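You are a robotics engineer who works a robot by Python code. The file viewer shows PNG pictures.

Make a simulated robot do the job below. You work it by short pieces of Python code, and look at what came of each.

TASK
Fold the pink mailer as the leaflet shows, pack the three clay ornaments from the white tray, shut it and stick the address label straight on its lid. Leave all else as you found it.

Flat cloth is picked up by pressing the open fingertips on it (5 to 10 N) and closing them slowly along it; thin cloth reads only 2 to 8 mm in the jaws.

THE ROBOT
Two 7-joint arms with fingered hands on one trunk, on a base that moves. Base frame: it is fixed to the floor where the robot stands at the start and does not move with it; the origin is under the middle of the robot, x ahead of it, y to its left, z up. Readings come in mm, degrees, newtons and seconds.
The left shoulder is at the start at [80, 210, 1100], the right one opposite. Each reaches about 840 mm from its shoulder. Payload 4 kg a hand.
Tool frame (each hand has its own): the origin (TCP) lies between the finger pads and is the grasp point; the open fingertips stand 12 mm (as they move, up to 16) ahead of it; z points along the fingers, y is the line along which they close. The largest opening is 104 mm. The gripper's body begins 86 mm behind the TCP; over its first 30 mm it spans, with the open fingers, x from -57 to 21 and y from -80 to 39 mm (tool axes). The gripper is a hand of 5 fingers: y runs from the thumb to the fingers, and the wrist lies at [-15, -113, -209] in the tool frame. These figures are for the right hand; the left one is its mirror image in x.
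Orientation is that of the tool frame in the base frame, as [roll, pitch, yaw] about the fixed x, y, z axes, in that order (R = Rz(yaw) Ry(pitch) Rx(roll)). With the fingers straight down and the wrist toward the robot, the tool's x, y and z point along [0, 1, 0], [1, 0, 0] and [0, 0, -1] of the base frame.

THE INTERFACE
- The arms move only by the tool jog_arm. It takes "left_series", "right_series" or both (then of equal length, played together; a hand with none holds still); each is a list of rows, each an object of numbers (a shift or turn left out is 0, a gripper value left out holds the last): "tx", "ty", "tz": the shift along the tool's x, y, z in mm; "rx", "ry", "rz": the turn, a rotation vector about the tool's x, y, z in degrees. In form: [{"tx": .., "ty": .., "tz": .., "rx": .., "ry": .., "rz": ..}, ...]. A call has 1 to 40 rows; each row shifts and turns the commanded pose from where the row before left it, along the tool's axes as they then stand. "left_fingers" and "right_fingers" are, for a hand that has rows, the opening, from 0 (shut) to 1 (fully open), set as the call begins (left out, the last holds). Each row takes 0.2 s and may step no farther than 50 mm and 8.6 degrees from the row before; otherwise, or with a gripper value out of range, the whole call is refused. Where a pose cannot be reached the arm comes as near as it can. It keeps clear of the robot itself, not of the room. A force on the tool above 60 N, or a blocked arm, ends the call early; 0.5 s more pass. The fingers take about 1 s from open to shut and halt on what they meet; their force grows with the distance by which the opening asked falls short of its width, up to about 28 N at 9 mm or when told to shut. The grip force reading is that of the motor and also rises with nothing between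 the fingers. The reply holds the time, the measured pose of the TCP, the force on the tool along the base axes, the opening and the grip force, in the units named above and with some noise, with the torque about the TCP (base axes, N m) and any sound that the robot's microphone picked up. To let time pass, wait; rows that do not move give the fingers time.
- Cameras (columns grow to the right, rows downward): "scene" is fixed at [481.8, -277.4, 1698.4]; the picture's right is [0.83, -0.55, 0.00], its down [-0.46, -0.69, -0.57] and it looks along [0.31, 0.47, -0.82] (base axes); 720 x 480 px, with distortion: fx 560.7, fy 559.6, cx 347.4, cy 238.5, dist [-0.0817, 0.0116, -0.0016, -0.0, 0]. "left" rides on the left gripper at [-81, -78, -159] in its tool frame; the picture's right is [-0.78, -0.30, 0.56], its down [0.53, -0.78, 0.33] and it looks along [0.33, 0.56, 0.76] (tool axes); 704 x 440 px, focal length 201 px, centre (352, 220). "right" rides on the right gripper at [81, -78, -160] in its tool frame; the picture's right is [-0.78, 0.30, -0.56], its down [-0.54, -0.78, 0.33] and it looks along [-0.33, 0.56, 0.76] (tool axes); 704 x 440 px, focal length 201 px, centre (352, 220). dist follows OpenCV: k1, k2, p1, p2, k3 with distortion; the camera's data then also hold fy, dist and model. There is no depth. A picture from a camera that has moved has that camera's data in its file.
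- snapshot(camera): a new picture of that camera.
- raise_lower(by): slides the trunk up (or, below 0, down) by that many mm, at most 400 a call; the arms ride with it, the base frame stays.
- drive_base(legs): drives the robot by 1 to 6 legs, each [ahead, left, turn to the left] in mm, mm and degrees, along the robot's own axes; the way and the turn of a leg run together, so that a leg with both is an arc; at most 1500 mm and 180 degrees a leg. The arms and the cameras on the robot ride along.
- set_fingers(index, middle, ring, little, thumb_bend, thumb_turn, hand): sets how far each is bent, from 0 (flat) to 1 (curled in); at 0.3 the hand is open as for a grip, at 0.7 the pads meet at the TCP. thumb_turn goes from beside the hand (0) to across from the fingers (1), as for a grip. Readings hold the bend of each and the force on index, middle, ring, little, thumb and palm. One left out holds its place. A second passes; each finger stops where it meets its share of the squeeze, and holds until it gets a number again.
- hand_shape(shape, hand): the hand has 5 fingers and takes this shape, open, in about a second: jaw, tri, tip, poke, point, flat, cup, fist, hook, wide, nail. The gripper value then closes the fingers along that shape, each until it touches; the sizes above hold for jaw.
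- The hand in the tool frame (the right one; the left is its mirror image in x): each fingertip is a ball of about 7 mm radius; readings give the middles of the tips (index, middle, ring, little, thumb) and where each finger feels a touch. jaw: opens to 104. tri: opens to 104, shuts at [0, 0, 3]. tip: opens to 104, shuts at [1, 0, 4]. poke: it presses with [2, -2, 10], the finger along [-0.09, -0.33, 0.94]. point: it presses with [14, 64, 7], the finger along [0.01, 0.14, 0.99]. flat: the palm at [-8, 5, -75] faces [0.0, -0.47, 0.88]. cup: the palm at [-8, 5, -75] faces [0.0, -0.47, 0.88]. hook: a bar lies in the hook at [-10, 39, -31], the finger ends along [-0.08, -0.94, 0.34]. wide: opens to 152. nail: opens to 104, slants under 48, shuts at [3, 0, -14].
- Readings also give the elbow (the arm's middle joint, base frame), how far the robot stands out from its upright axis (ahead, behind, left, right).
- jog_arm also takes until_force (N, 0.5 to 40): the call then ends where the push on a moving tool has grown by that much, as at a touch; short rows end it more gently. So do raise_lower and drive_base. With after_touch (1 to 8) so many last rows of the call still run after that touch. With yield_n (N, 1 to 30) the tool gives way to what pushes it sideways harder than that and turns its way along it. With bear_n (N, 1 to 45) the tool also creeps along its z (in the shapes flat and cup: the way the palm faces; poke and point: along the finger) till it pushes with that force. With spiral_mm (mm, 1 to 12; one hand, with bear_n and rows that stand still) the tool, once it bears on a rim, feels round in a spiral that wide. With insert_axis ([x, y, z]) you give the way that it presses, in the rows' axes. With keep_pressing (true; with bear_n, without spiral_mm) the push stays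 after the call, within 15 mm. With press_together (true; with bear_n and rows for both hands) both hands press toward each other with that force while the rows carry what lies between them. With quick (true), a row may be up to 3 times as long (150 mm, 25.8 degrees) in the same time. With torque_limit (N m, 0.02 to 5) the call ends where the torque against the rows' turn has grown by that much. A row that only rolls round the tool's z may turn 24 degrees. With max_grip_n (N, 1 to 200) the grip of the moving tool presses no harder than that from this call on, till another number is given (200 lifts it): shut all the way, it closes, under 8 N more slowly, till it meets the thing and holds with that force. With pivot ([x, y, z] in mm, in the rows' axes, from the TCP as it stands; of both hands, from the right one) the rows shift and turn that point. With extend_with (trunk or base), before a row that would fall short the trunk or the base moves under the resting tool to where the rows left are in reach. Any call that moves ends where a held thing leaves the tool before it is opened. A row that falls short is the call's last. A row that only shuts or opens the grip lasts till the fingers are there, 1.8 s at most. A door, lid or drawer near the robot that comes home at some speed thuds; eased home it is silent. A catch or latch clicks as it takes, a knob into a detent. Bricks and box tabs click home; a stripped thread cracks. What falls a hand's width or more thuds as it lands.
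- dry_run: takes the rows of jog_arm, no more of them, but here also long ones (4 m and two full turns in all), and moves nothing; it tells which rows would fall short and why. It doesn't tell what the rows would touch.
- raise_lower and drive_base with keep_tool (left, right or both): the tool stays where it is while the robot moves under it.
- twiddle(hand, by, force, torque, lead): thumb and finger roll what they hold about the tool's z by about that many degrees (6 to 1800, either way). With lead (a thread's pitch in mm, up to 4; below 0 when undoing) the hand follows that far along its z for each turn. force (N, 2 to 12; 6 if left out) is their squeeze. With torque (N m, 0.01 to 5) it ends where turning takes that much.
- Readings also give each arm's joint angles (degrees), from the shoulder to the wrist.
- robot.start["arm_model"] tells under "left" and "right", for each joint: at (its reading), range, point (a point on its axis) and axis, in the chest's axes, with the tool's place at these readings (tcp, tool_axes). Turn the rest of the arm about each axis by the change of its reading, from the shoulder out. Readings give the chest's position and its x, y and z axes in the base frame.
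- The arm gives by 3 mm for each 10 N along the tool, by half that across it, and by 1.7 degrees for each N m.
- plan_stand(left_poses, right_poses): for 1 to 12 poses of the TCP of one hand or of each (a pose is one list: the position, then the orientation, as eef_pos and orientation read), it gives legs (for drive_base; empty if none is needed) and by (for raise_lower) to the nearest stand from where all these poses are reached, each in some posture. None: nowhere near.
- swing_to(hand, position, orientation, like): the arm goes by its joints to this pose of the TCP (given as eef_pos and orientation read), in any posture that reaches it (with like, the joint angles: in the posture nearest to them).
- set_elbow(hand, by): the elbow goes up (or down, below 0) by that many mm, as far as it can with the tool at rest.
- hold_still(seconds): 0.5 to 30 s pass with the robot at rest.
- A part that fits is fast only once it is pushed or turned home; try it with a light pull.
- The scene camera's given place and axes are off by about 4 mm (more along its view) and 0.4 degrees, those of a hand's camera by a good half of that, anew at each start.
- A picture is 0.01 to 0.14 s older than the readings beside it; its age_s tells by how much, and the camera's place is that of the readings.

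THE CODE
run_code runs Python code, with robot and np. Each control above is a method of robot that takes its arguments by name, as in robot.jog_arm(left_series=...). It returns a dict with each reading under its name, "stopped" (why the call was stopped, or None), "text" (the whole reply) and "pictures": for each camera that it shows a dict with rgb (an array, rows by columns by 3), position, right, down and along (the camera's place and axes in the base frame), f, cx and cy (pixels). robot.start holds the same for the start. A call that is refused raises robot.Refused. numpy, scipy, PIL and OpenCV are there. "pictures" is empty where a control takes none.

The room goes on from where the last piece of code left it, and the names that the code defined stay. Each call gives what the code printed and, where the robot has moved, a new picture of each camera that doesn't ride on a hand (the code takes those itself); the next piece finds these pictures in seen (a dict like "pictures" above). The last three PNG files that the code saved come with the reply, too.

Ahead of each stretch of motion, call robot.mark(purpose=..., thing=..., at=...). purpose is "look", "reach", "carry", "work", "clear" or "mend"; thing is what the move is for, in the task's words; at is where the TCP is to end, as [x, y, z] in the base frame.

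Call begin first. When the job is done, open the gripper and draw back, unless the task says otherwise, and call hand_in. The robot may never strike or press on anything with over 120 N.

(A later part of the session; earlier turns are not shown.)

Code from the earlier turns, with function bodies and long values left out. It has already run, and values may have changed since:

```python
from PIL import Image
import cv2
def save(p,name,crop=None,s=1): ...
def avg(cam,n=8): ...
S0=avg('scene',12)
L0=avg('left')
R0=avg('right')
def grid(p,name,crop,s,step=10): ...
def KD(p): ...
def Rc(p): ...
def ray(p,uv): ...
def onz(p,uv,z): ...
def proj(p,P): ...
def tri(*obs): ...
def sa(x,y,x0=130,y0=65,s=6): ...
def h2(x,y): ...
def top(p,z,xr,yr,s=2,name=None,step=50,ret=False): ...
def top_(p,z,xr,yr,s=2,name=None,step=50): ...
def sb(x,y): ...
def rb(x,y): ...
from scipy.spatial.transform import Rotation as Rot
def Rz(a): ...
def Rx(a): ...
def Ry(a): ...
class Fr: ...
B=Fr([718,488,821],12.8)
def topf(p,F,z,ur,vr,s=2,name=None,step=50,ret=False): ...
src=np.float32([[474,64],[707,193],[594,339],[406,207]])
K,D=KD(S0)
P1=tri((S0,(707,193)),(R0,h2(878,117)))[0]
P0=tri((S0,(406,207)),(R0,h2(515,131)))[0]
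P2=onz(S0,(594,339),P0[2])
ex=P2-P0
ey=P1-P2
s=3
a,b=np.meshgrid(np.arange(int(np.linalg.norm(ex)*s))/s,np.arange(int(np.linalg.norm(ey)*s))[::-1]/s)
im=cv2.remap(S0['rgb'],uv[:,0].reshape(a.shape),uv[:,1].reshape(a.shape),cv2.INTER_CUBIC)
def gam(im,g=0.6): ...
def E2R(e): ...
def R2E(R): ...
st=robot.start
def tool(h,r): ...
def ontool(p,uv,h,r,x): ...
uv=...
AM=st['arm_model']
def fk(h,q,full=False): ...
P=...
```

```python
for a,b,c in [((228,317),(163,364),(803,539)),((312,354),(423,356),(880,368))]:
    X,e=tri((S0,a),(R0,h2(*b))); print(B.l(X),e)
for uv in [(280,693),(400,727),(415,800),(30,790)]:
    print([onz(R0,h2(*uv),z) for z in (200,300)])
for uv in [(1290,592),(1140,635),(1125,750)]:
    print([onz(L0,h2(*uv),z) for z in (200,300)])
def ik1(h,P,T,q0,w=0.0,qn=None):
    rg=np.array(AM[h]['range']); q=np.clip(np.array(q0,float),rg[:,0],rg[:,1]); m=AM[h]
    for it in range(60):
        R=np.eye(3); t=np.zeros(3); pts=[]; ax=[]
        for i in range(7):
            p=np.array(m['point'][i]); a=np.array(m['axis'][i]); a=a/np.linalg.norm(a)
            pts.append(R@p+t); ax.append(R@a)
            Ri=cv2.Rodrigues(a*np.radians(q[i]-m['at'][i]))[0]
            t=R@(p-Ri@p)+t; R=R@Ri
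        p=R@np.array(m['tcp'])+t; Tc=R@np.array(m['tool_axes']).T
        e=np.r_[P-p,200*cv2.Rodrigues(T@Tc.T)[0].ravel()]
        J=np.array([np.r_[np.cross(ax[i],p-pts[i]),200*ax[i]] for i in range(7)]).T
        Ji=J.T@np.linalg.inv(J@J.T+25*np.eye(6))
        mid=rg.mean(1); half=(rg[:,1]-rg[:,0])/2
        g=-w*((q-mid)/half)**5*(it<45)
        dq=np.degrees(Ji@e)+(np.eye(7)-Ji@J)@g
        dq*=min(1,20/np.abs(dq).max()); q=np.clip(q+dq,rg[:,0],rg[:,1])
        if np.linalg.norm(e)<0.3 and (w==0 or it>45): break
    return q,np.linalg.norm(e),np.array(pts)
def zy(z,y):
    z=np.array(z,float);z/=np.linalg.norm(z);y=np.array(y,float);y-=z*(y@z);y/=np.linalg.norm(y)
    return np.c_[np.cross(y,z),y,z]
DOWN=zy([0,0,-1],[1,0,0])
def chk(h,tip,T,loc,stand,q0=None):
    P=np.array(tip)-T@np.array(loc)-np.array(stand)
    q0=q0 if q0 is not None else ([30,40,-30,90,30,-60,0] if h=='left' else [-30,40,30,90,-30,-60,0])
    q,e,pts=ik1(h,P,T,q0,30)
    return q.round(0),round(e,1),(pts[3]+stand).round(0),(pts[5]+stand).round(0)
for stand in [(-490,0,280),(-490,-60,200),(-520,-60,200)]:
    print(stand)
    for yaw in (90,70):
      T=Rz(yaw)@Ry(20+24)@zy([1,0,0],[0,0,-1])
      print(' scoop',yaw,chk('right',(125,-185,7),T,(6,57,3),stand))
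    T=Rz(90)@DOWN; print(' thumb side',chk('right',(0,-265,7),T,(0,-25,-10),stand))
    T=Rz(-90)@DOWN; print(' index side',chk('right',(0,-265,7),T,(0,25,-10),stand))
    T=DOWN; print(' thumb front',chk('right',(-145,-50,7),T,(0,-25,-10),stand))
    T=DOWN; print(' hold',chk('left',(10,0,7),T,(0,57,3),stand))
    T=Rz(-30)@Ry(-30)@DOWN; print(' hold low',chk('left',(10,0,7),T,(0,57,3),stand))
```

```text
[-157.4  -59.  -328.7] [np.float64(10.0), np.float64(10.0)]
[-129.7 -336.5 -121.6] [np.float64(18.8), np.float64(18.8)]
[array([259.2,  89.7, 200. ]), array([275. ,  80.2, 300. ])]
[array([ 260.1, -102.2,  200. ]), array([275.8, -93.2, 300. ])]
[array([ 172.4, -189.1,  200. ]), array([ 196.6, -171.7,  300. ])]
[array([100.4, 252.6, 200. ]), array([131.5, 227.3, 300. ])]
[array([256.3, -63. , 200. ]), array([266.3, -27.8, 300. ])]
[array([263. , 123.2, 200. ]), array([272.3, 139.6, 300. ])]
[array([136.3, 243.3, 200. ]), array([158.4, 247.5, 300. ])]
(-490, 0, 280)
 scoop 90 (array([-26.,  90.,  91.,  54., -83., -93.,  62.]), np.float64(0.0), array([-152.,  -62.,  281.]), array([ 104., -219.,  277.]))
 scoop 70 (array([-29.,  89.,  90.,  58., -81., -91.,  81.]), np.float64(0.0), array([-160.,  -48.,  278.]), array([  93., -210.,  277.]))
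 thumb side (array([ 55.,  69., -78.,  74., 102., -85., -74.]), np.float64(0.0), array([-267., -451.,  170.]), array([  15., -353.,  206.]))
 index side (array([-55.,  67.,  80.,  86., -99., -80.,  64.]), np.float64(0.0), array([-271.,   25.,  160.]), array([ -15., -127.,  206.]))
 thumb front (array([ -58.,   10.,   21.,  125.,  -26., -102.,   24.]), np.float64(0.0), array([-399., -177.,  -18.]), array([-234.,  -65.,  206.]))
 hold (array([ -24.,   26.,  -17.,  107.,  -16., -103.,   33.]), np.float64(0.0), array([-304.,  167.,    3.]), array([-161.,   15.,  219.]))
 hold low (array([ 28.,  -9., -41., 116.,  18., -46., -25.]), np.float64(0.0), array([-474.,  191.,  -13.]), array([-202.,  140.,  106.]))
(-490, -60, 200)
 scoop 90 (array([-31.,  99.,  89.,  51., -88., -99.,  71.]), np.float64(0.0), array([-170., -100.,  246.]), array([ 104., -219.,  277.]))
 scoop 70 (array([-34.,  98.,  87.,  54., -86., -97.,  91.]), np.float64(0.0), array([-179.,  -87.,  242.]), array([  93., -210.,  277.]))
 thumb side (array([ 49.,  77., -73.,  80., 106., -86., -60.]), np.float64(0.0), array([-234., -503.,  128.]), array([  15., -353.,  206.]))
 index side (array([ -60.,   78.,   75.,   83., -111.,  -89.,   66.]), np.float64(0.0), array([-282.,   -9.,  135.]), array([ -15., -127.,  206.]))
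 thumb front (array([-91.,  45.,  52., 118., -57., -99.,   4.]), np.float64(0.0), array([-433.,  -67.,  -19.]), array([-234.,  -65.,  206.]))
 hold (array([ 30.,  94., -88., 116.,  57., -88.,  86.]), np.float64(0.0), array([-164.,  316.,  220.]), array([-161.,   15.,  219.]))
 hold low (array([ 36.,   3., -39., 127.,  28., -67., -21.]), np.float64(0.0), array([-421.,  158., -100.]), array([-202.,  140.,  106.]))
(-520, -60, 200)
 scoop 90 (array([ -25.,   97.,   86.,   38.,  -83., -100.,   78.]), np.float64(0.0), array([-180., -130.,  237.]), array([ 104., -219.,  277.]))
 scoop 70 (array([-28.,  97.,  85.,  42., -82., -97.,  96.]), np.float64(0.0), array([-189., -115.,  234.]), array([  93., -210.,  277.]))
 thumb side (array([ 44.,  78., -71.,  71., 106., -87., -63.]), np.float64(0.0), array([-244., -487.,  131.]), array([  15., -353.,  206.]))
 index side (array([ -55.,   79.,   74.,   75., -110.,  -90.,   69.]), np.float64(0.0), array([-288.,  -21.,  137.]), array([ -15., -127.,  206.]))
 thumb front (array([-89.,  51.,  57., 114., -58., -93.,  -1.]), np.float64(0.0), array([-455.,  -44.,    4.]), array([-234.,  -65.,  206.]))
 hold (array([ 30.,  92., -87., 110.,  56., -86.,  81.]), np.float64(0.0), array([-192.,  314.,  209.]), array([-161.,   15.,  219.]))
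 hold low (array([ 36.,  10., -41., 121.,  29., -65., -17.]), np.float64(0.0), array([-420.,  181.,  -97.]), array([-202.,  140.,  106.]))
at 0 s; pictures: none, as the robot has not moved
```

```python
from scipy.spatial.transform import Slerp
np.set_printoptions(precision=1,suppress=True,linewidth=170)
CUR={'r':st}; CMD={}
def meas(h,r=None):
    P,R=tool(h,r or CUR['r']); return B.l(P),B.R.T@R
def sync(h=None):
    for k in ([h] if h else ['left','right']): CMD[k]=meas(k)
def tips(h,r=None):
    r=r or CUR['r']; P,T=meas(h,r); return P+np.array(r[h+'_fingertips'])@T.T
def force(h,r=None): return np.array((r or CUR['r'])[h+'_wrist_force'])@B.R
def show(r=None,hs=('left','right')):
    r=r or CUR['r']
    print('t',r['t'],'stopped:',r['stopped'],'| base',r.get('robot x, y, heading'),'chest z',r.get('chest position',[0,0,0])[2])
    keys=set(k for k in st)
    ex=[l for l in r['text'].split('\n') if l.split(':')[0] not in keys and 'mean' not in l.split(':')[0]]
    if ex: print('  TEXT',ex)
    for h in hs:
        P,T=meas(h,r); e=CMD[h][0]-P if h in CMD else 0
        ea=np.degrees(np.linalg.norm(cv2.Rodrigues(CMD[h][1].T@T)[0])) if h in CMD else 0
        print(' ',h,'P',P,'cmd-P',e,'dang %.1f'%ea,'F',force(h,r),'w',r[h+'_width'],'ff',r[h+'_finger forces'],'\n     q',r[h+'_joint angles'],'idx',tips(h,r)[0],'thumb',tips(h,r)[4])
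def upd(r): CUR['r']=r; return r
tgt=B.w([-515,-30,0])[:2]-np.array(st['robot x, y, heading'][:2]); th=np.radians(12.8)
al=(Rz(-6.4)[:2,:2]@tgt)/(np.sin(th/2)/(th/2)); print(al)
robot.mark(purpose='reach',thing='pink mailer',at=[float(x) for x in B.w([-20,-120,250])])
r=upd(robot.drive_base(legs=[[float(al[0]),float(al[1]),12.8]])); sync(); show()
print(B.l(r['robot x, y, heading'][:2]+[821]))
```

```text
[256.4 319.1]
t 3.0 stopped: None | base [211.6, 351.3, 13.0] chest z 1101.3
  left P [-87.7 345.1 210.2] cmd-P [0. 0. 0.] dang 0.0 F [-0.3 -0.  -0.3] w 103.9 ff [0.0, 0.0, 0.1, 0.0, 0.1, 0.0] 
     q [62.8, 69.4, -30.8, 106.9, 61.5, -115.4, 13.5] idx [-29.6 339.4 206.5] thumb [-146.7  344.7  209. ]
  right P [ -17.6 -108.7  254.8] cmd-P [0. 0. 0.] dang 0.0 F [-1.  -0.7  0.2] w 103.4 ff [0.0, 0.0, 0.0, 0.1, 0.1, 0.0] 
     q [-46.0, 79.5, 31.9, 95.9, -55.3, -115.4, -21.3] idx [  39.  -102.5  251.6] thumb [ -76.9 -109.   253.1]
[-524.1  -21.1    0. ]
at 3 s; pictures: scene
```

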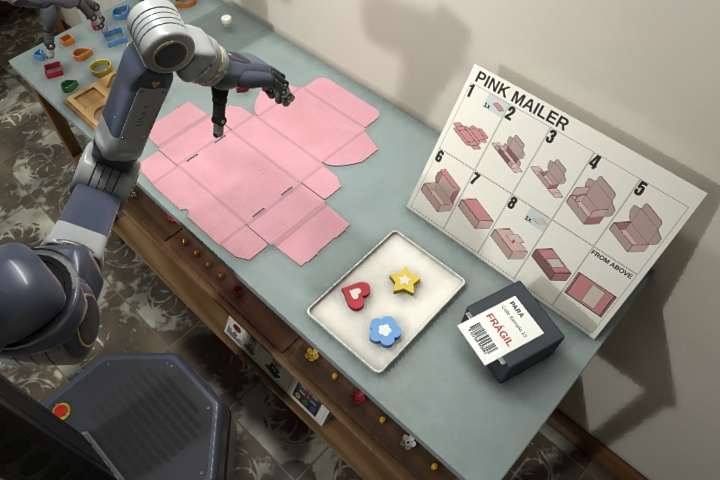

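```python
L1=avg('left',4); R1=avg('right',4)
topf(R1,B,2,(-180,400),(-300,300),2.5,'a.png')
topf(L1,B,2,(-180,400),(-300,300),2.5,'b.png')
def rv(T0,T1): return np.degrees(cv2.Rodrigues(T0.T@T1)[0].ravel())
def mkrows(P0,T0,poses):
    rows=[]
    for P,T in poses:
        t=T0.T@(P-P0); w=rv(T0,T)
        rows.append(dict(tx=float(t[0]),ty=float(t[1]),tz=float(t[2]),rx=float(w[0]),ry=float(w[1]),rz=float(w[2])))
        P0,T0=P,T
    return rows
def dense(start,wps,loc=(0,0,0),blend=0):
    # wps: list of (point,T) for tool point loc; returns dense TCP poses
    loc=np.array(loc,float)
    pts=[start[0]+start[1]@loc]; Ts=[start[1]]
    for p,T in wps:
        pts.append(np.array(p,float)); Ts.append(Ts[-1] if T is None else T)
    X=[pts[0]];Q=[Rot.from_matrix(Ts[0]).as_quat()]
    for i in range(1,len(pts)):
        w=rv(Ts[i-1],Ts[i]); n=int(max(np.linalg.norm(pts[i]-pts[i-1]),3*np.linalg.norm(w)))+1
        for k in range(1,n+1):
            X.append(pts[i-1]+(pts[i]-pts[i-1])*k/n)
            q=Rot.from_matrix(Ts[i-1]@cv2.Rodrigues(np.radians(w)*k/n)[0]).as_quat()
            Q.append(q if q@Q[-1]>0 else -q)
    X=np.array(X);Q=np.array(Q)
    if blend>0:
        Z=np.c_[X,Q];n=len(Z);Y=Z.copy()
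        for i in range(n):
            k=min(int(blend),i,n-1-i); Y[i]=Z[i-k:i+k+1].mean(0)
        X,Q=Y[:,:3],Y[:,3:]
    Tm=Rot.from_quat(Q).as_matrix()
    return [(x-T@loc,T) for x,T in zip(X,Tm)]
def cost(D,v,w):
    return np.r_[0,np.cumsum([max(np.linalg.norm(b[0]-a[0])/v,np.linalg.norm(rv(a[1],b[1]))/w,1e-6) for a,b in zip(D[:-1],D[1:])])]
def sample(D,v=35,w=7,n=None,ease=True):
    c=cost(D,v,w); N=nrows(D,v,w,ease) if n is None else n
    wt=np.ones(N)
    if ease and N>=4: wt[0]=wt[-1]=0.5
    s=np.cumsum(wt)/wt.sum()*c[-1]; out=[]
    for x in s:
        i=min(max(np.searchsorted(c,x)-1,0),len(D)-2); f=(x-c[i])/(c[i+1]-c[i])
        out.append((D[i][0]+f*(D[i+1][0]-D[i][0]),D[i][1]@cv2.Rodrigues(np.radians(rv(D[i][1],D[i+1][1]))*f)[0]))
    return out
def nrows(D,v,w,ease=True):
    N=int(np.ceil(cost(D,v,w)[-1]-1e-3)); N=max(N,1)
    return N+1 if (ease and N>=3) else N
def plan(left=None,right=None,v=35,w=7,ease=True,blend=0,ll=(0,0,0),rl=(0,0,0),loc=None):
    if loc is not None: ll=rl=loc
    Ds={}
    if left is not None: Ds['left']=dense(CMD['left'],left,ll,blend)
    if right is not None: Ds['right']=dense(CMD['right'],right,rl,blend)
    N=max(nrows(D,v,w,ease) for D in Ds.values())
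    return {h:sample(D,v,w,N,ease) for h,D in Ds.items()}
def dry(pl):
    kw={h+'_series':mkrows(*CMD[h],ps[::(len(ps)+39)//40][:-1]+ps[-1:]) for h,ps in pl.items()}
    print(robot.dry_run(**kw)['text'])
def run(pl,still=0,quiet=False,**kw):
    N=len(next(iter(pl.values()))); i=0
    pl={h:list(ps)+[ps[-1]]*still for h,ps in pl.items()}; N+=still
    while i<N:
        k={h+'_series':mkrows(*CMD[h],ps[i:i+40]) for h,ps in pl.items()}
        r=upd(robot.jog_arm(**k,**kw))
        for h,ps in pl.items(): CMD[h]=ps[i:i+40][-1]
        i+=40
        if r['stopped'] or 'bear_n' in kw or 'yield_n' in kw:
            if not quiet: show(r,list(pl))
            for h in pl: sync(h)
            return r
    if not quiet: show(r,list(pl))
    return r
def go(left=None,right=None,v=35,w=7,ease=True,blend=0,ll=(0,0,0),rl=(0,0,0),loc=None,**kw):
    return run(plan(left,right,v,w,ease,blend,ll,rl,loc),**kw)
def mark(p,t,at): robot.mark(purpose=p,thing=t,at=[float(x) for x in B.w(at)])
TL=Rz(-80)@DOWN
TR=Ry(-15)@DOWN
pl=plan(left=[((25,55,60),TL)],right=[((-125,-55,70),TR)])
print(len(pl['left'])); dry(pl)
```

```text
13
every row is in reach
left fingertips at the last pose, as now bent (base frame): [[747.0, 489.0, 879.0], [763.0, 495.0, 878.0], [779.0, 501.0, 882.0], [791.0, 509.0, 901.0], [707.0, 599.0, 880.0]]
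right fingertips at the last pose, as now bent (base frame): [[661.0, 423.0, 903.0], [666.0, 406.0, 902.0], [669.0, 390.0, 906.0], [665.0, 373.0, 924.0], [552.0, 392.0, 873.0]]
at 3 s; pictures: scene, a.png, b.png
```

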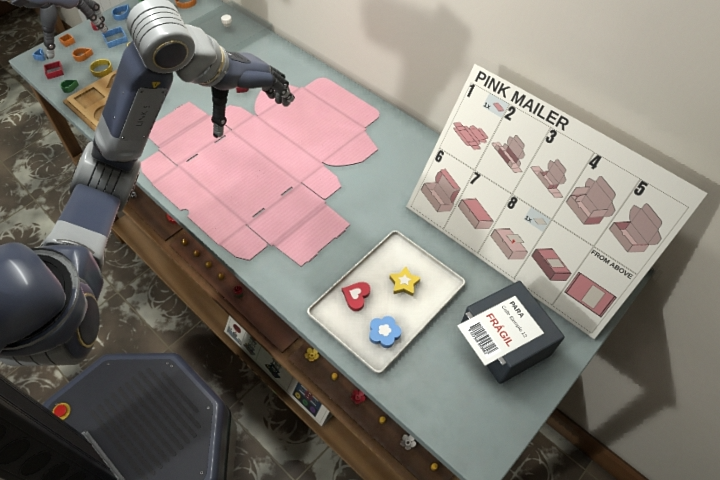

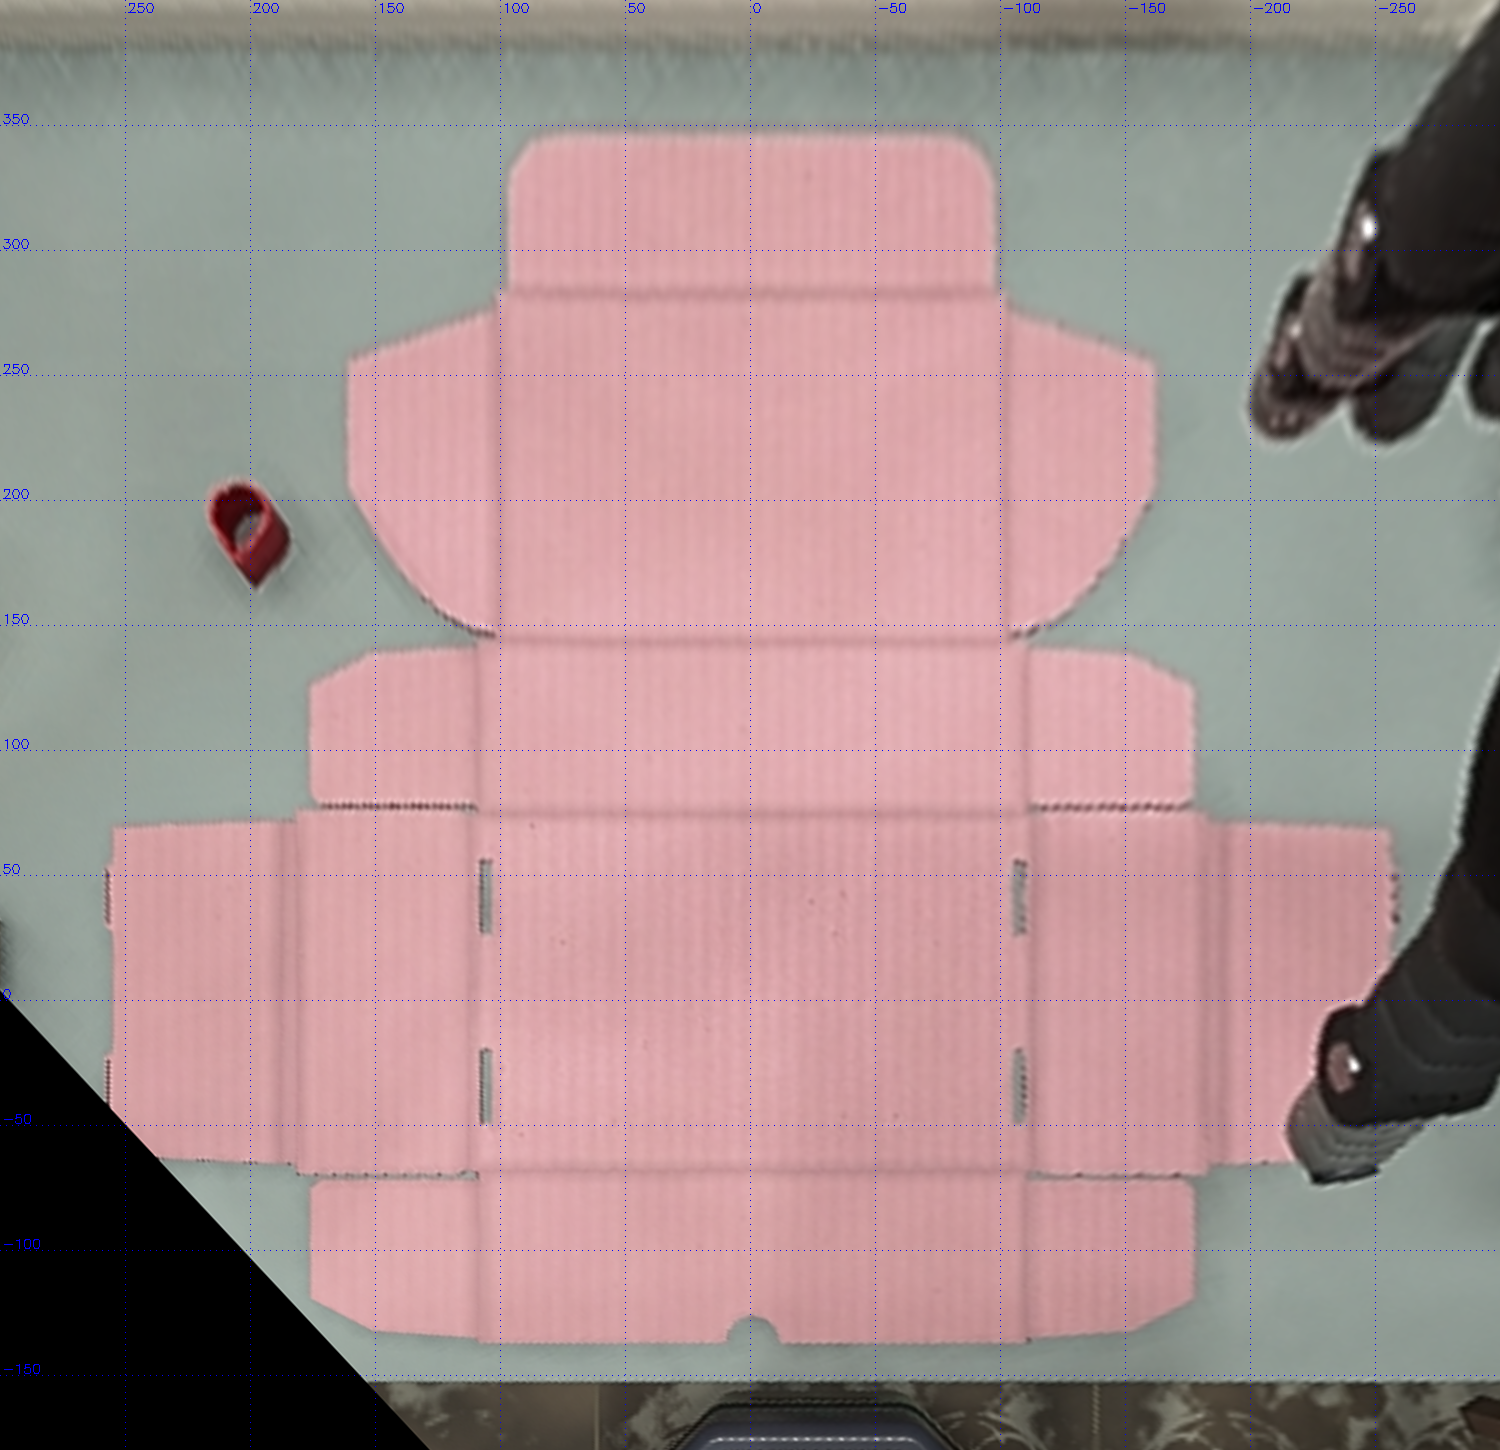

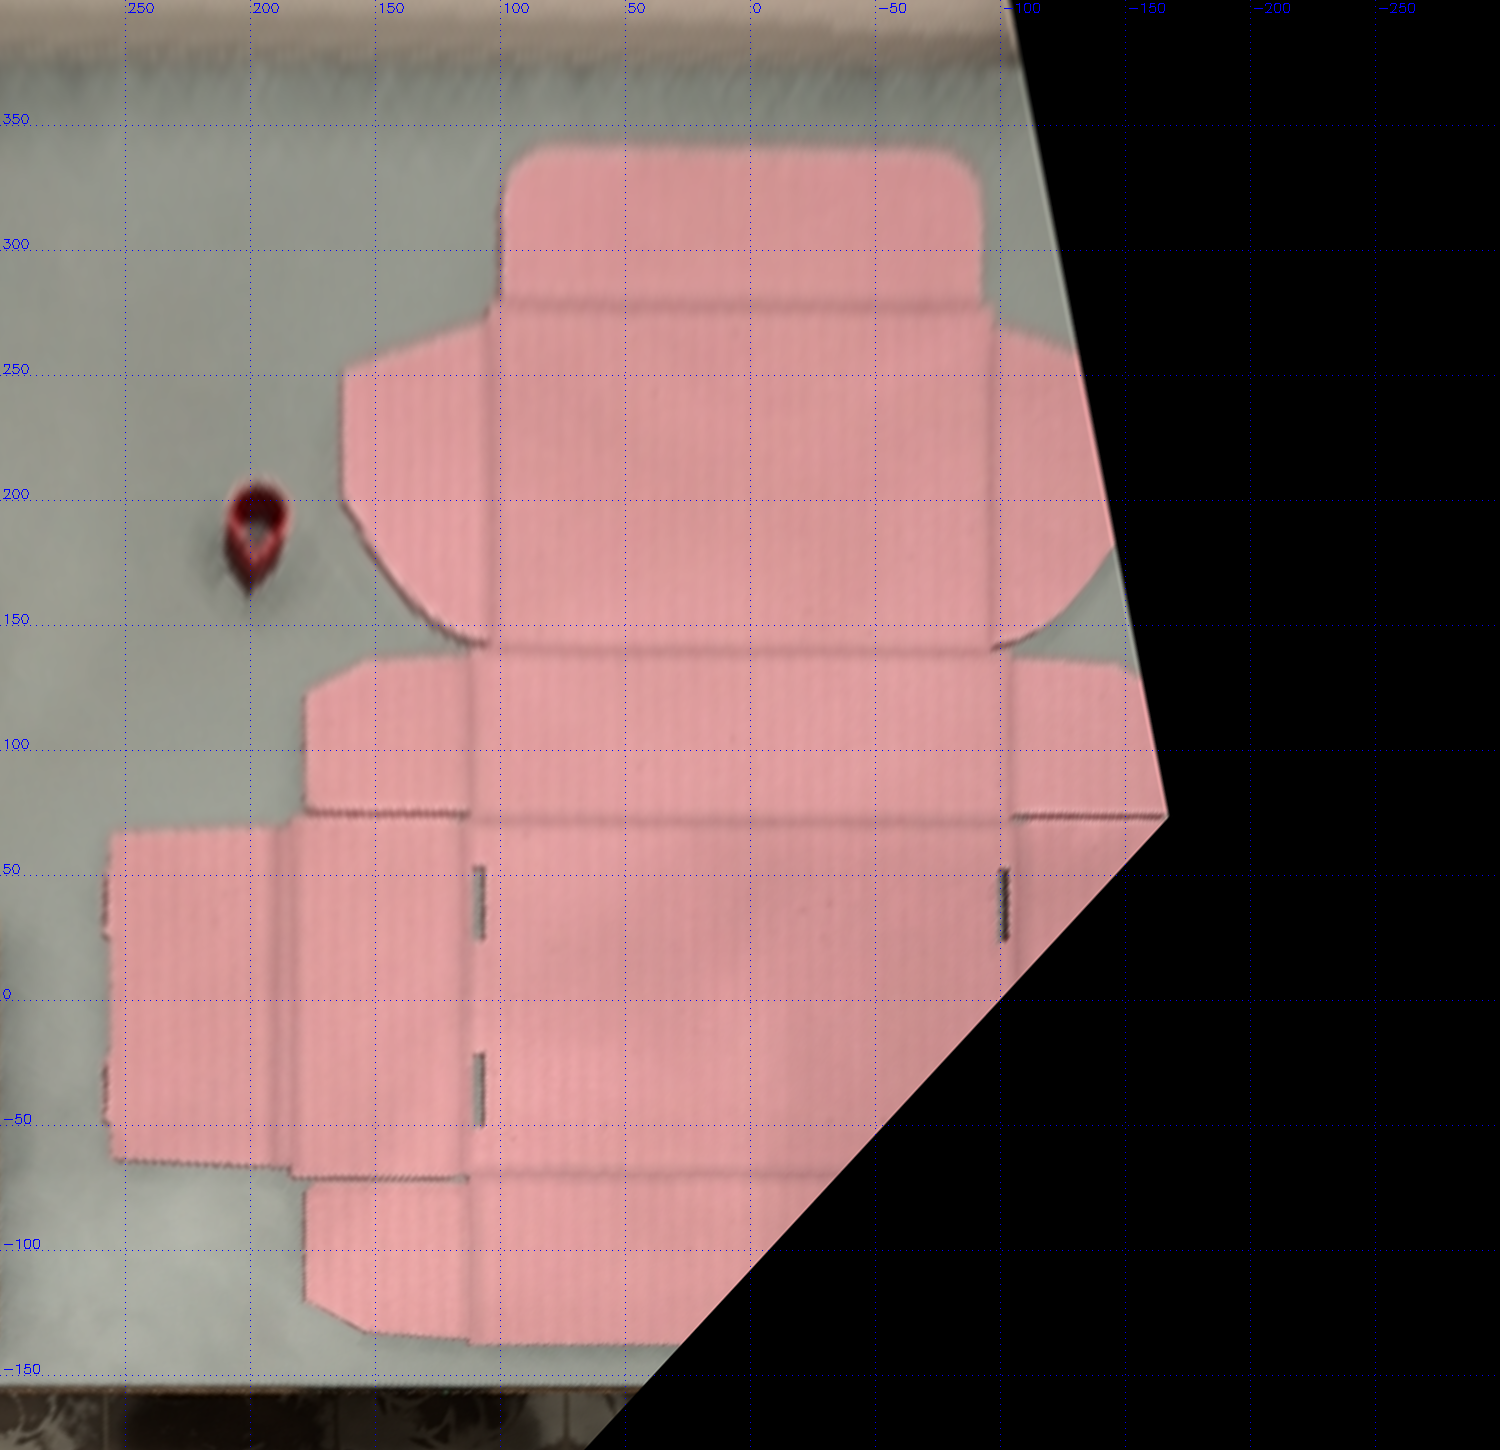

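```python
mark('reach','front wall of the pink mailer',(-125,-55,40))
r=upd(robot.hand_shape(shape='nail',hand='right'))
print(r['right_fingertips'],r['right_bend'])
r=go(left=[((25,120,130),Rz(-55)@DOWN),((28,55,30),TL)],right=[((-125,-55,35),TR)],blend=40,left_fingers=0.7,right_fingers=0.42)
print(r['right_fingertips'],r['right_bend']); print(r['left_fingertips'])
R2=avg('right',4); L2=avg('left',4)
save(gam(R2['rgb']),'a.png',(260,160,460,360),6); save(L2,'b.png',None,2)
```

```text
[[0.5, 57.8, 1.9], [-8.6, -3.7, -45.2], [-25.1, -7.6, -52.7], [-35.4, -9.3, -55.9], [-0.1, -59.3, 1.9]] [0.31, 0.92, 0.94, 0.92, 0.33, 0.97]
t 7.8 stopped: None | base [211.7, 351.4, 13.0] chest z 1099.7
  TEXT ["left joints allow a turn about the tool's z of: [70.0, -210.0]", "right joints allow a turn about the tool's z of: [190.0, -80.0]"]
  left P [28.3 55.5 30.2] cmd-P [-0.3 -0.5 -0.2] dang 0.1 F [-0.4 -0.5  0.5] w 75.5 ff [0.0, 0.1, 0.0, 0.0, 0.0, 0.1] 
     q [27.4, 63.5, -57.9, 71.8, 80.3, -83.0, -47.0] idx [29.9 11.2 26. ] thumb [20.6 98.3 27.2]
  right P [-126.9  -57.    33.1] cmd-P [1.9 2.  1.9] dang 0.3 F [-0.6  0.6  0.4] w 42.9 ff [0.0, 0.0, 0.0, 0.0, 0.1, 0.0] 
     q [-91.8, 11.0, 47.6, 127.8, -39.5, -88.8, 25.4] idx [-102.7  -55.7   54.9] thumb [-160.2  -55.8   39.8]
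[[1.4, 29.0, -14.8], [-9.8, -4.3, -47.3], [-25.4, -7.2, -55.2], [-36.8, -7.8, -62.6], [1.2, -30.4, -15.1]] [0.62, 0.93, 0.95, 0.96, 0.4, 1.0]
[[-6.1, 43.9, 4.1], [10.8, 43.1, 3.9], [27.1, 43.6, 0.5], [43.1, 46.0, -13.0], [-0.2, -43.5, 3.1]]
at 8 s; pictures: scene, a.png, b.png
```

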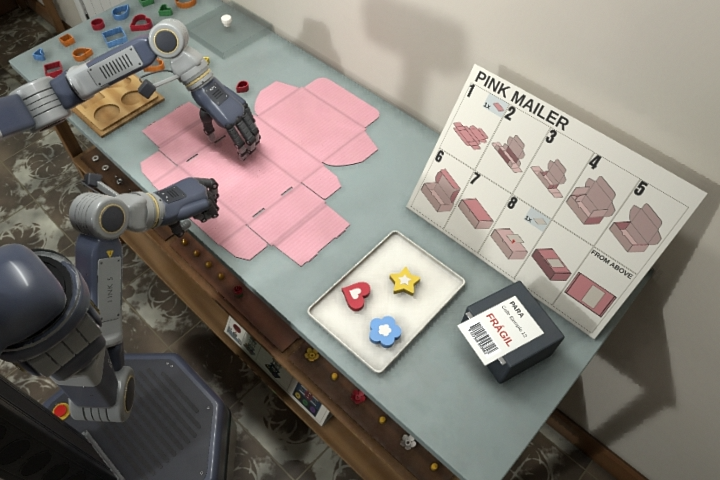

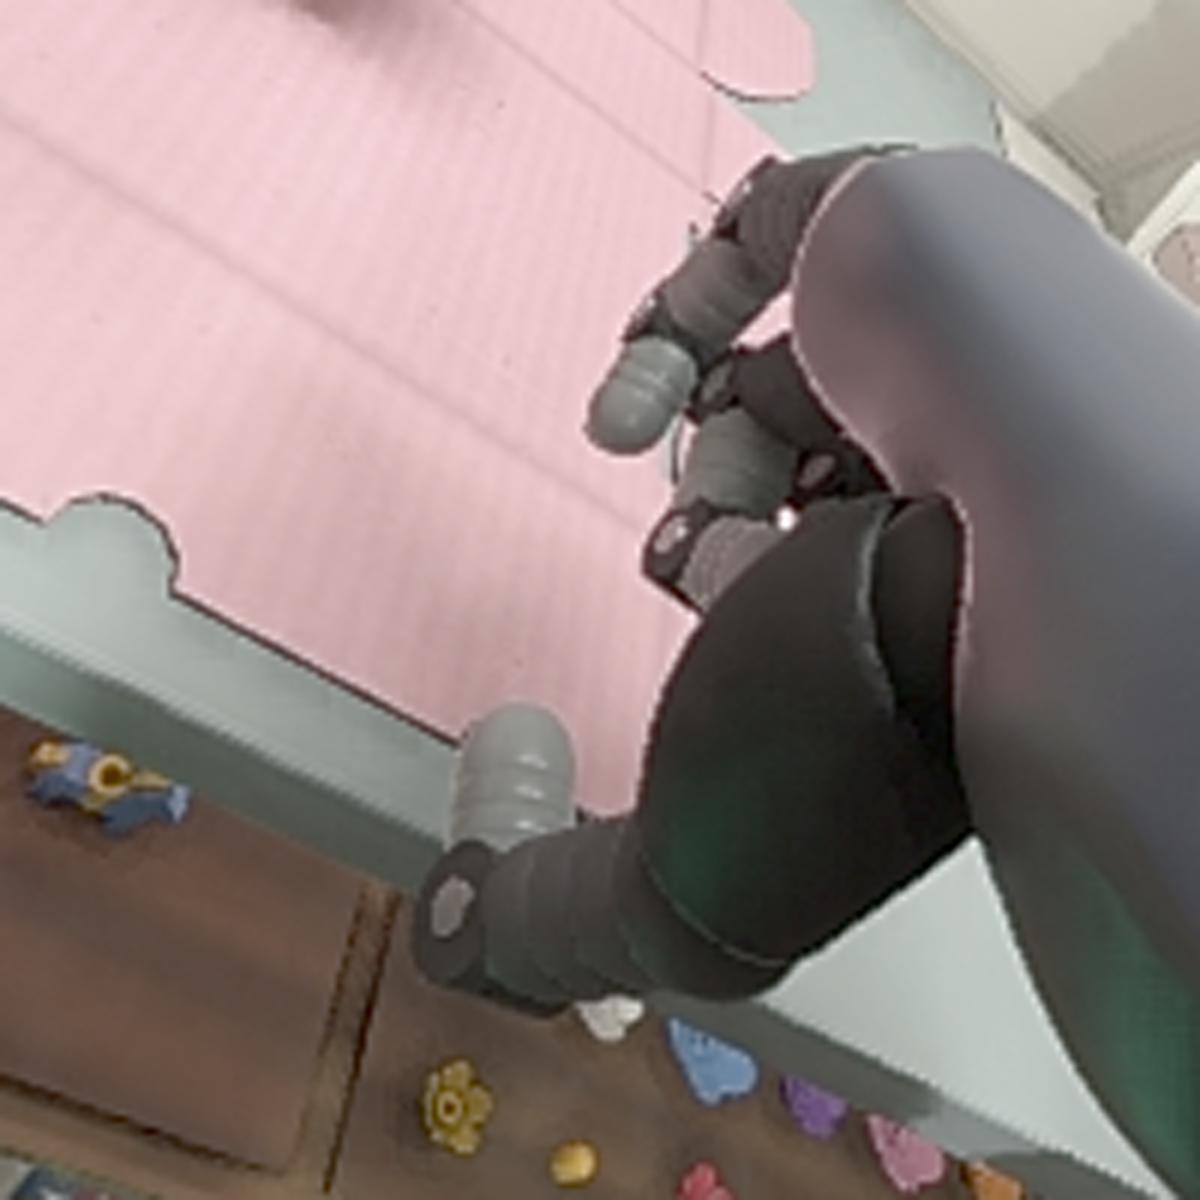

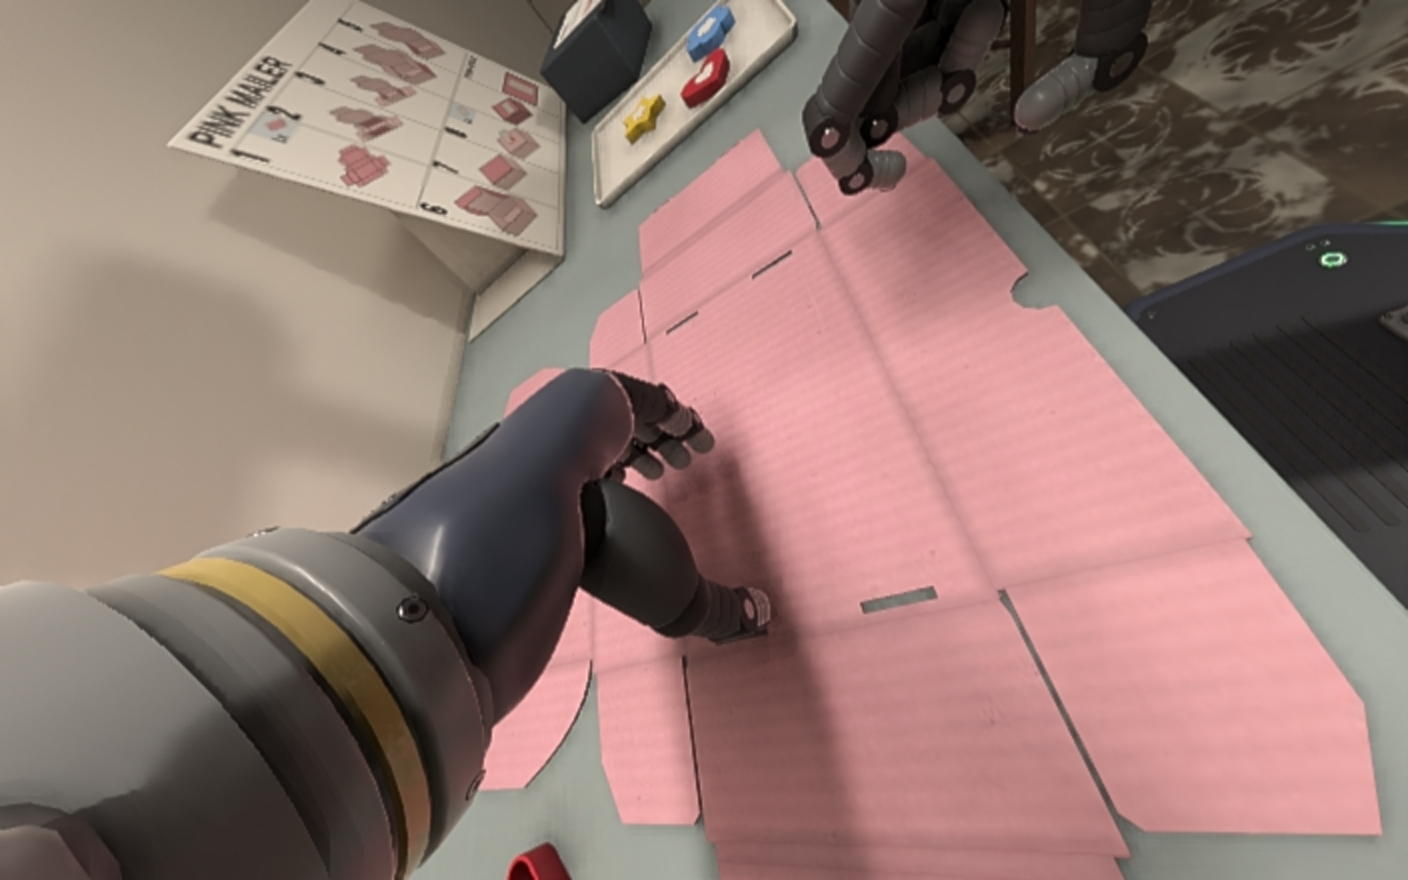

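```python
sync('right')
r=CUR['r']
def r6(x,y): return sa(x,y,260,160,6)
for n,uv,x in [('thIP',(452,905),10),('thtip',(515,765),1),('DIP',(645,315),9),('PIP',(738,200),11),('tip',(628,412),1.4)]:
    print(n,ontool(R2,r6(*uv),'right',r,x))
P,T=tool('right',r)
for n,a,b in [('thIP',r6(452,905),h2(1122,66)),('DIP',r6(645,315),h2(853,181)),('PIP',r6(738,200),h2(828,137)),('thtip',r6(515,765),h2(1036,109))]:
    X,e=tri((R2,a),(L2,b)); print(n,T.T@(X-P),e)
save(gam(L2['rgb']),'a.png',(380,0,600,120),7)
mark('work','floor of the pink mailer',(28,55,10))
r=go(left=[((28,55,16),TL)],v=15,quiet=True)
r=go(left=[((28,55,0),TL)],v=3,ease=False,until_force=3)
r=run({'left':[CMD['left']]*5},bear_n=12,keep_pressing=True)
print(tips('left'))
```

```text
thIP [ 10.  -53.2 -26.8]
thtip [  1.  -31.2 -14.3]
DIP [  9.   40.4 -23.4]
PIP [ 11.   52.4 -44.2]
tip [  1.4  29.1 -14.3]
thIP [  6.7 -52.3 -18.4] [np.float64(1.2), np.float64(1.2)]
DIP [  6.5  44.9 -17.5] [np.float64(0.6), np.float64(0.6)]
PIP [  9.9  55.  -41.1] [np.float64(0.7), np.float64(0.7)]
thtip [ -0.4 -30.4 -10.4] [np.float64(0.7), np.float64(0.7)]
t 9.6 stopped: stopped in row 3 (left hand): the force on the tool changed by as much as was asked; the commanded pose now lies on the row's line, as far along as the tool got | base [211.7, 351.4, 13.0] chest z 1100.2
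  TEXT ['left_touch: [-, [6.8, 41.7, 12.0], -, -, -]', "left joints allow a turn about the tool's z of: [80.0, -220.0]", "stopped in row 3 (left hand): the force on the tool changed by as much as was asked; the commanded pose now lies on the row's line, as far along as the tool got"]
  left P [27.6 52.9 14.4] cmd-P [  0.4   2.1 -14.4] dang 0.1 F [ 1.2 -1.   0.2] w 64.9 ff [0.0, 0.8, 0.0, 0.0, 0.0, 0.0] 
     q [27.7, 62.2, -59.5, 71.2, 80.1, -81.1, -48.3] idx [29.4 11.8 11.4] thumb [21.7 89.1 11.2]
t 10.8 stopped: None | base [211.7, 351.3, 13.0] chest z 1101.3
  TEXT ['left_still pressing with: 12', 'left_touch: [[-8.9, 43.1, 11.9], [6.9, 43.2, 11.8], -, -, [-4.1, -41.9, 11.5]]', "left joints allow a turn about the tool's z of: [80.0, -130.0]"]
  left P [27.1 52.4 13.7] cmd-P [0.5 0.5 0.7] dang 0.1 F [ 0.5 -0.7 11.7] w 66.4 ff [3.6, 0.2, 0.0, 0.0, 7.8, 0.0] 
     q [27.5, 62.2, -59.4, 70.7, 80.1, -81.0, -48.5] idx [28.8 11.3 10.7] thumb [21.3 88.6 10.5]
[[28.8 11.3 10.7]
 [44.9 12.4  9.6]
 [61.3 14.1 13.2]
 [77.4 14.5 26.8]
 [21.3 88.6 10.5]]
at 11 s; pictures: scene, a.png
```

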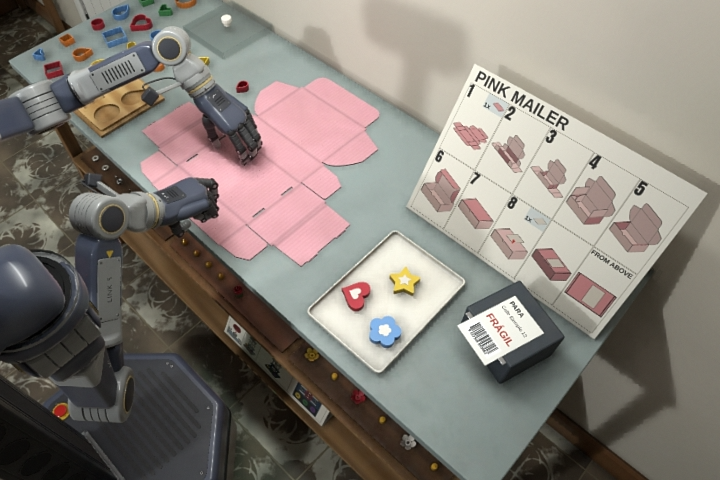

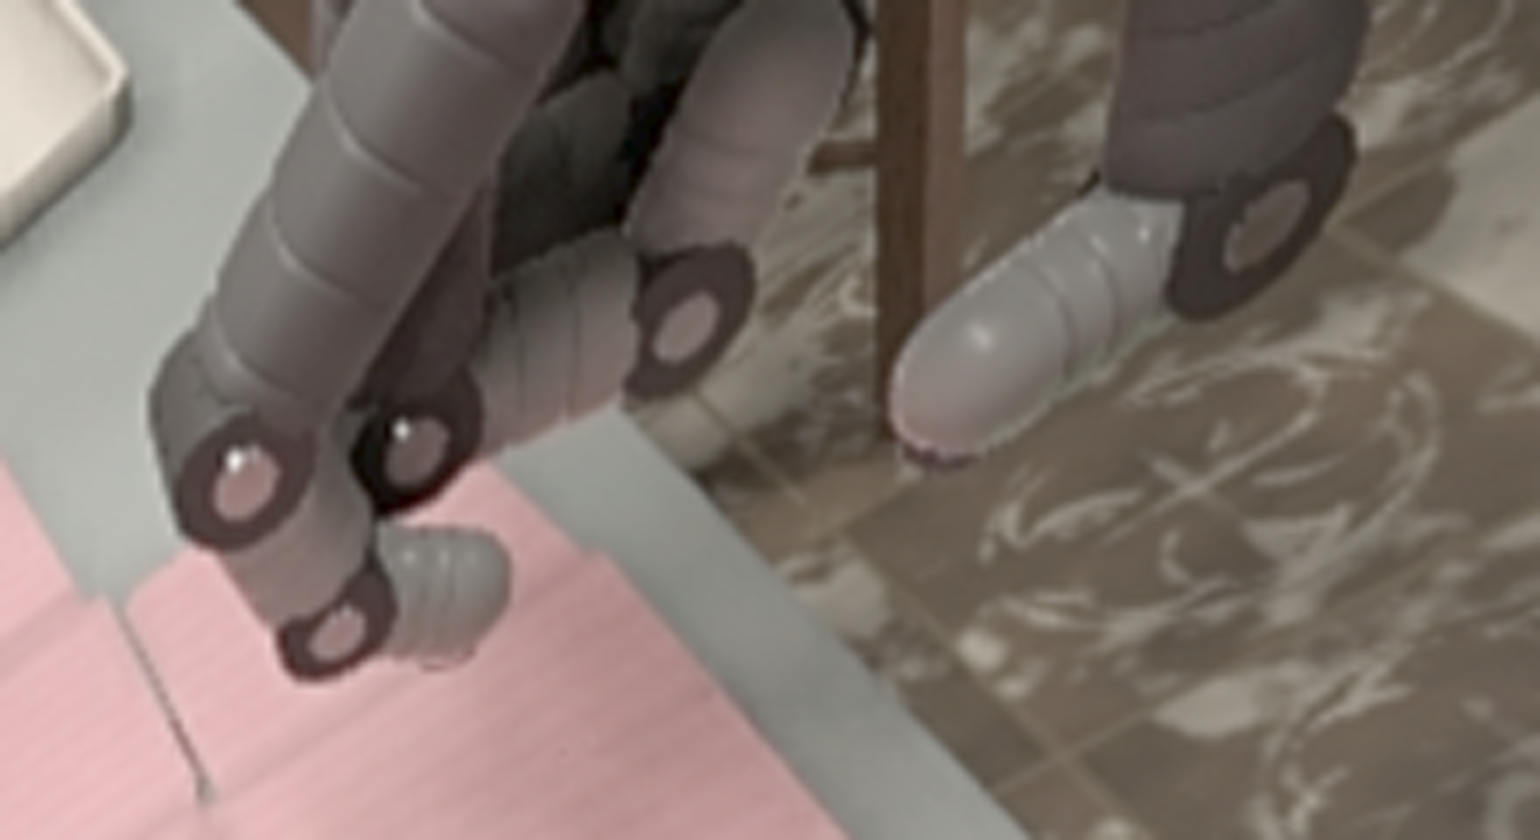

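```python
TH=np.array(CUR['r']['right_fingertips'][4]); TR=Ry(-5)@DOWN
mark('reach','front wall of the pink mailer',(-122,-50,0))
r=go(right=[((-150,-50,17),TR)],loc=TH,v=15,quiet=True)
show(r,['right'])
r=go(right=[((-150,-50,3),TR)],loc=TH,v=2,ease=False,until_force=2)
print(r['right_fingertips'])
R2=avg('right',4); L2=avg('left',4)
save(gam(R2['rgb']),'a.png',(260,160,460,360),6);save(gam(L2['rgb']),'b.png',(380,0,600,160),7)
```

```text
t 11.9 stopped: None | base [211.7, 351.4, 13.0] chest z 1101.3
  TEXT ['left_still pressing with: 12', 'left_touch: [[-10.0, 44.1, 11.9], [7.6, 43.3, 12.0], -, -, [-4.0, -43.9, 12.2]]', "right joints allow a turn about the tool's z of: [180.0, -80.0]"]
  right P [-120.   -51.3    5. ] cmd-P [ 1.6  0.1 -0.4] dang 0.4 F [ 0.2 -1.3 -0.3] w 42.9 ff [0.0, 0.0, 0.0, 0.1, 0.1, 0.0] 
     q [-85.3, 18.7, 49.7, 120.7, -35.2, -92.0, 17.7] idx [-92.5 -49.7  22.3] thumb [-151.7  -50.2   17.3]
t 13.9 stopped: stopped in row 7 (right hand): the force on the tool changed by as much as was asked; the commanded pose now lies on the row's line, as far along as the tool got | base [211.7, 351.4, 13.0] chest z 1101.3
  TEXT ['left_still pressing with: 12', 'left_touch: [[-10.2, 43.8, 12.7], [6.6, 42.9, 12.8], -, -, [-3.7, -44.7, 12.1]]', 'right_touch: [-, -, -, -, [-2.9, -32.5, -7.0]]', "right joints allow a turn about the tool's z of: [180.0, -80.0]", "stopped in row 7 (right hand): the force on the tool changed by as much as was asked; the commanded pose now lies on the row's line, as far along as the tool got"]
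  right P [-120.2  -51.9   -4.9] cmd-P [ 1.8  0.7 -4.5] dang 0.3 F [ 0.5 -0.2  1.7] w 42.9 ff [0.1, 0.1, 0.0, 0.0, 1.0, 0.0] 
     q [-86.1, 16.1, 50.2, 120.2, -33.8, -90.6, 20.2] idx [-92.6 -50.3  12.4] thumb [-151.8  -50.7    7.4]
[[1.4, 29.0, -14.8], [-9.8, -4.3, -47.3], [-25.4, -7.2, -55.2], [-36.8, -7.8, -62.6], [1.2, -30.4, -15.1]]
at 14 s; pictures: scene, a.png, b.png
```

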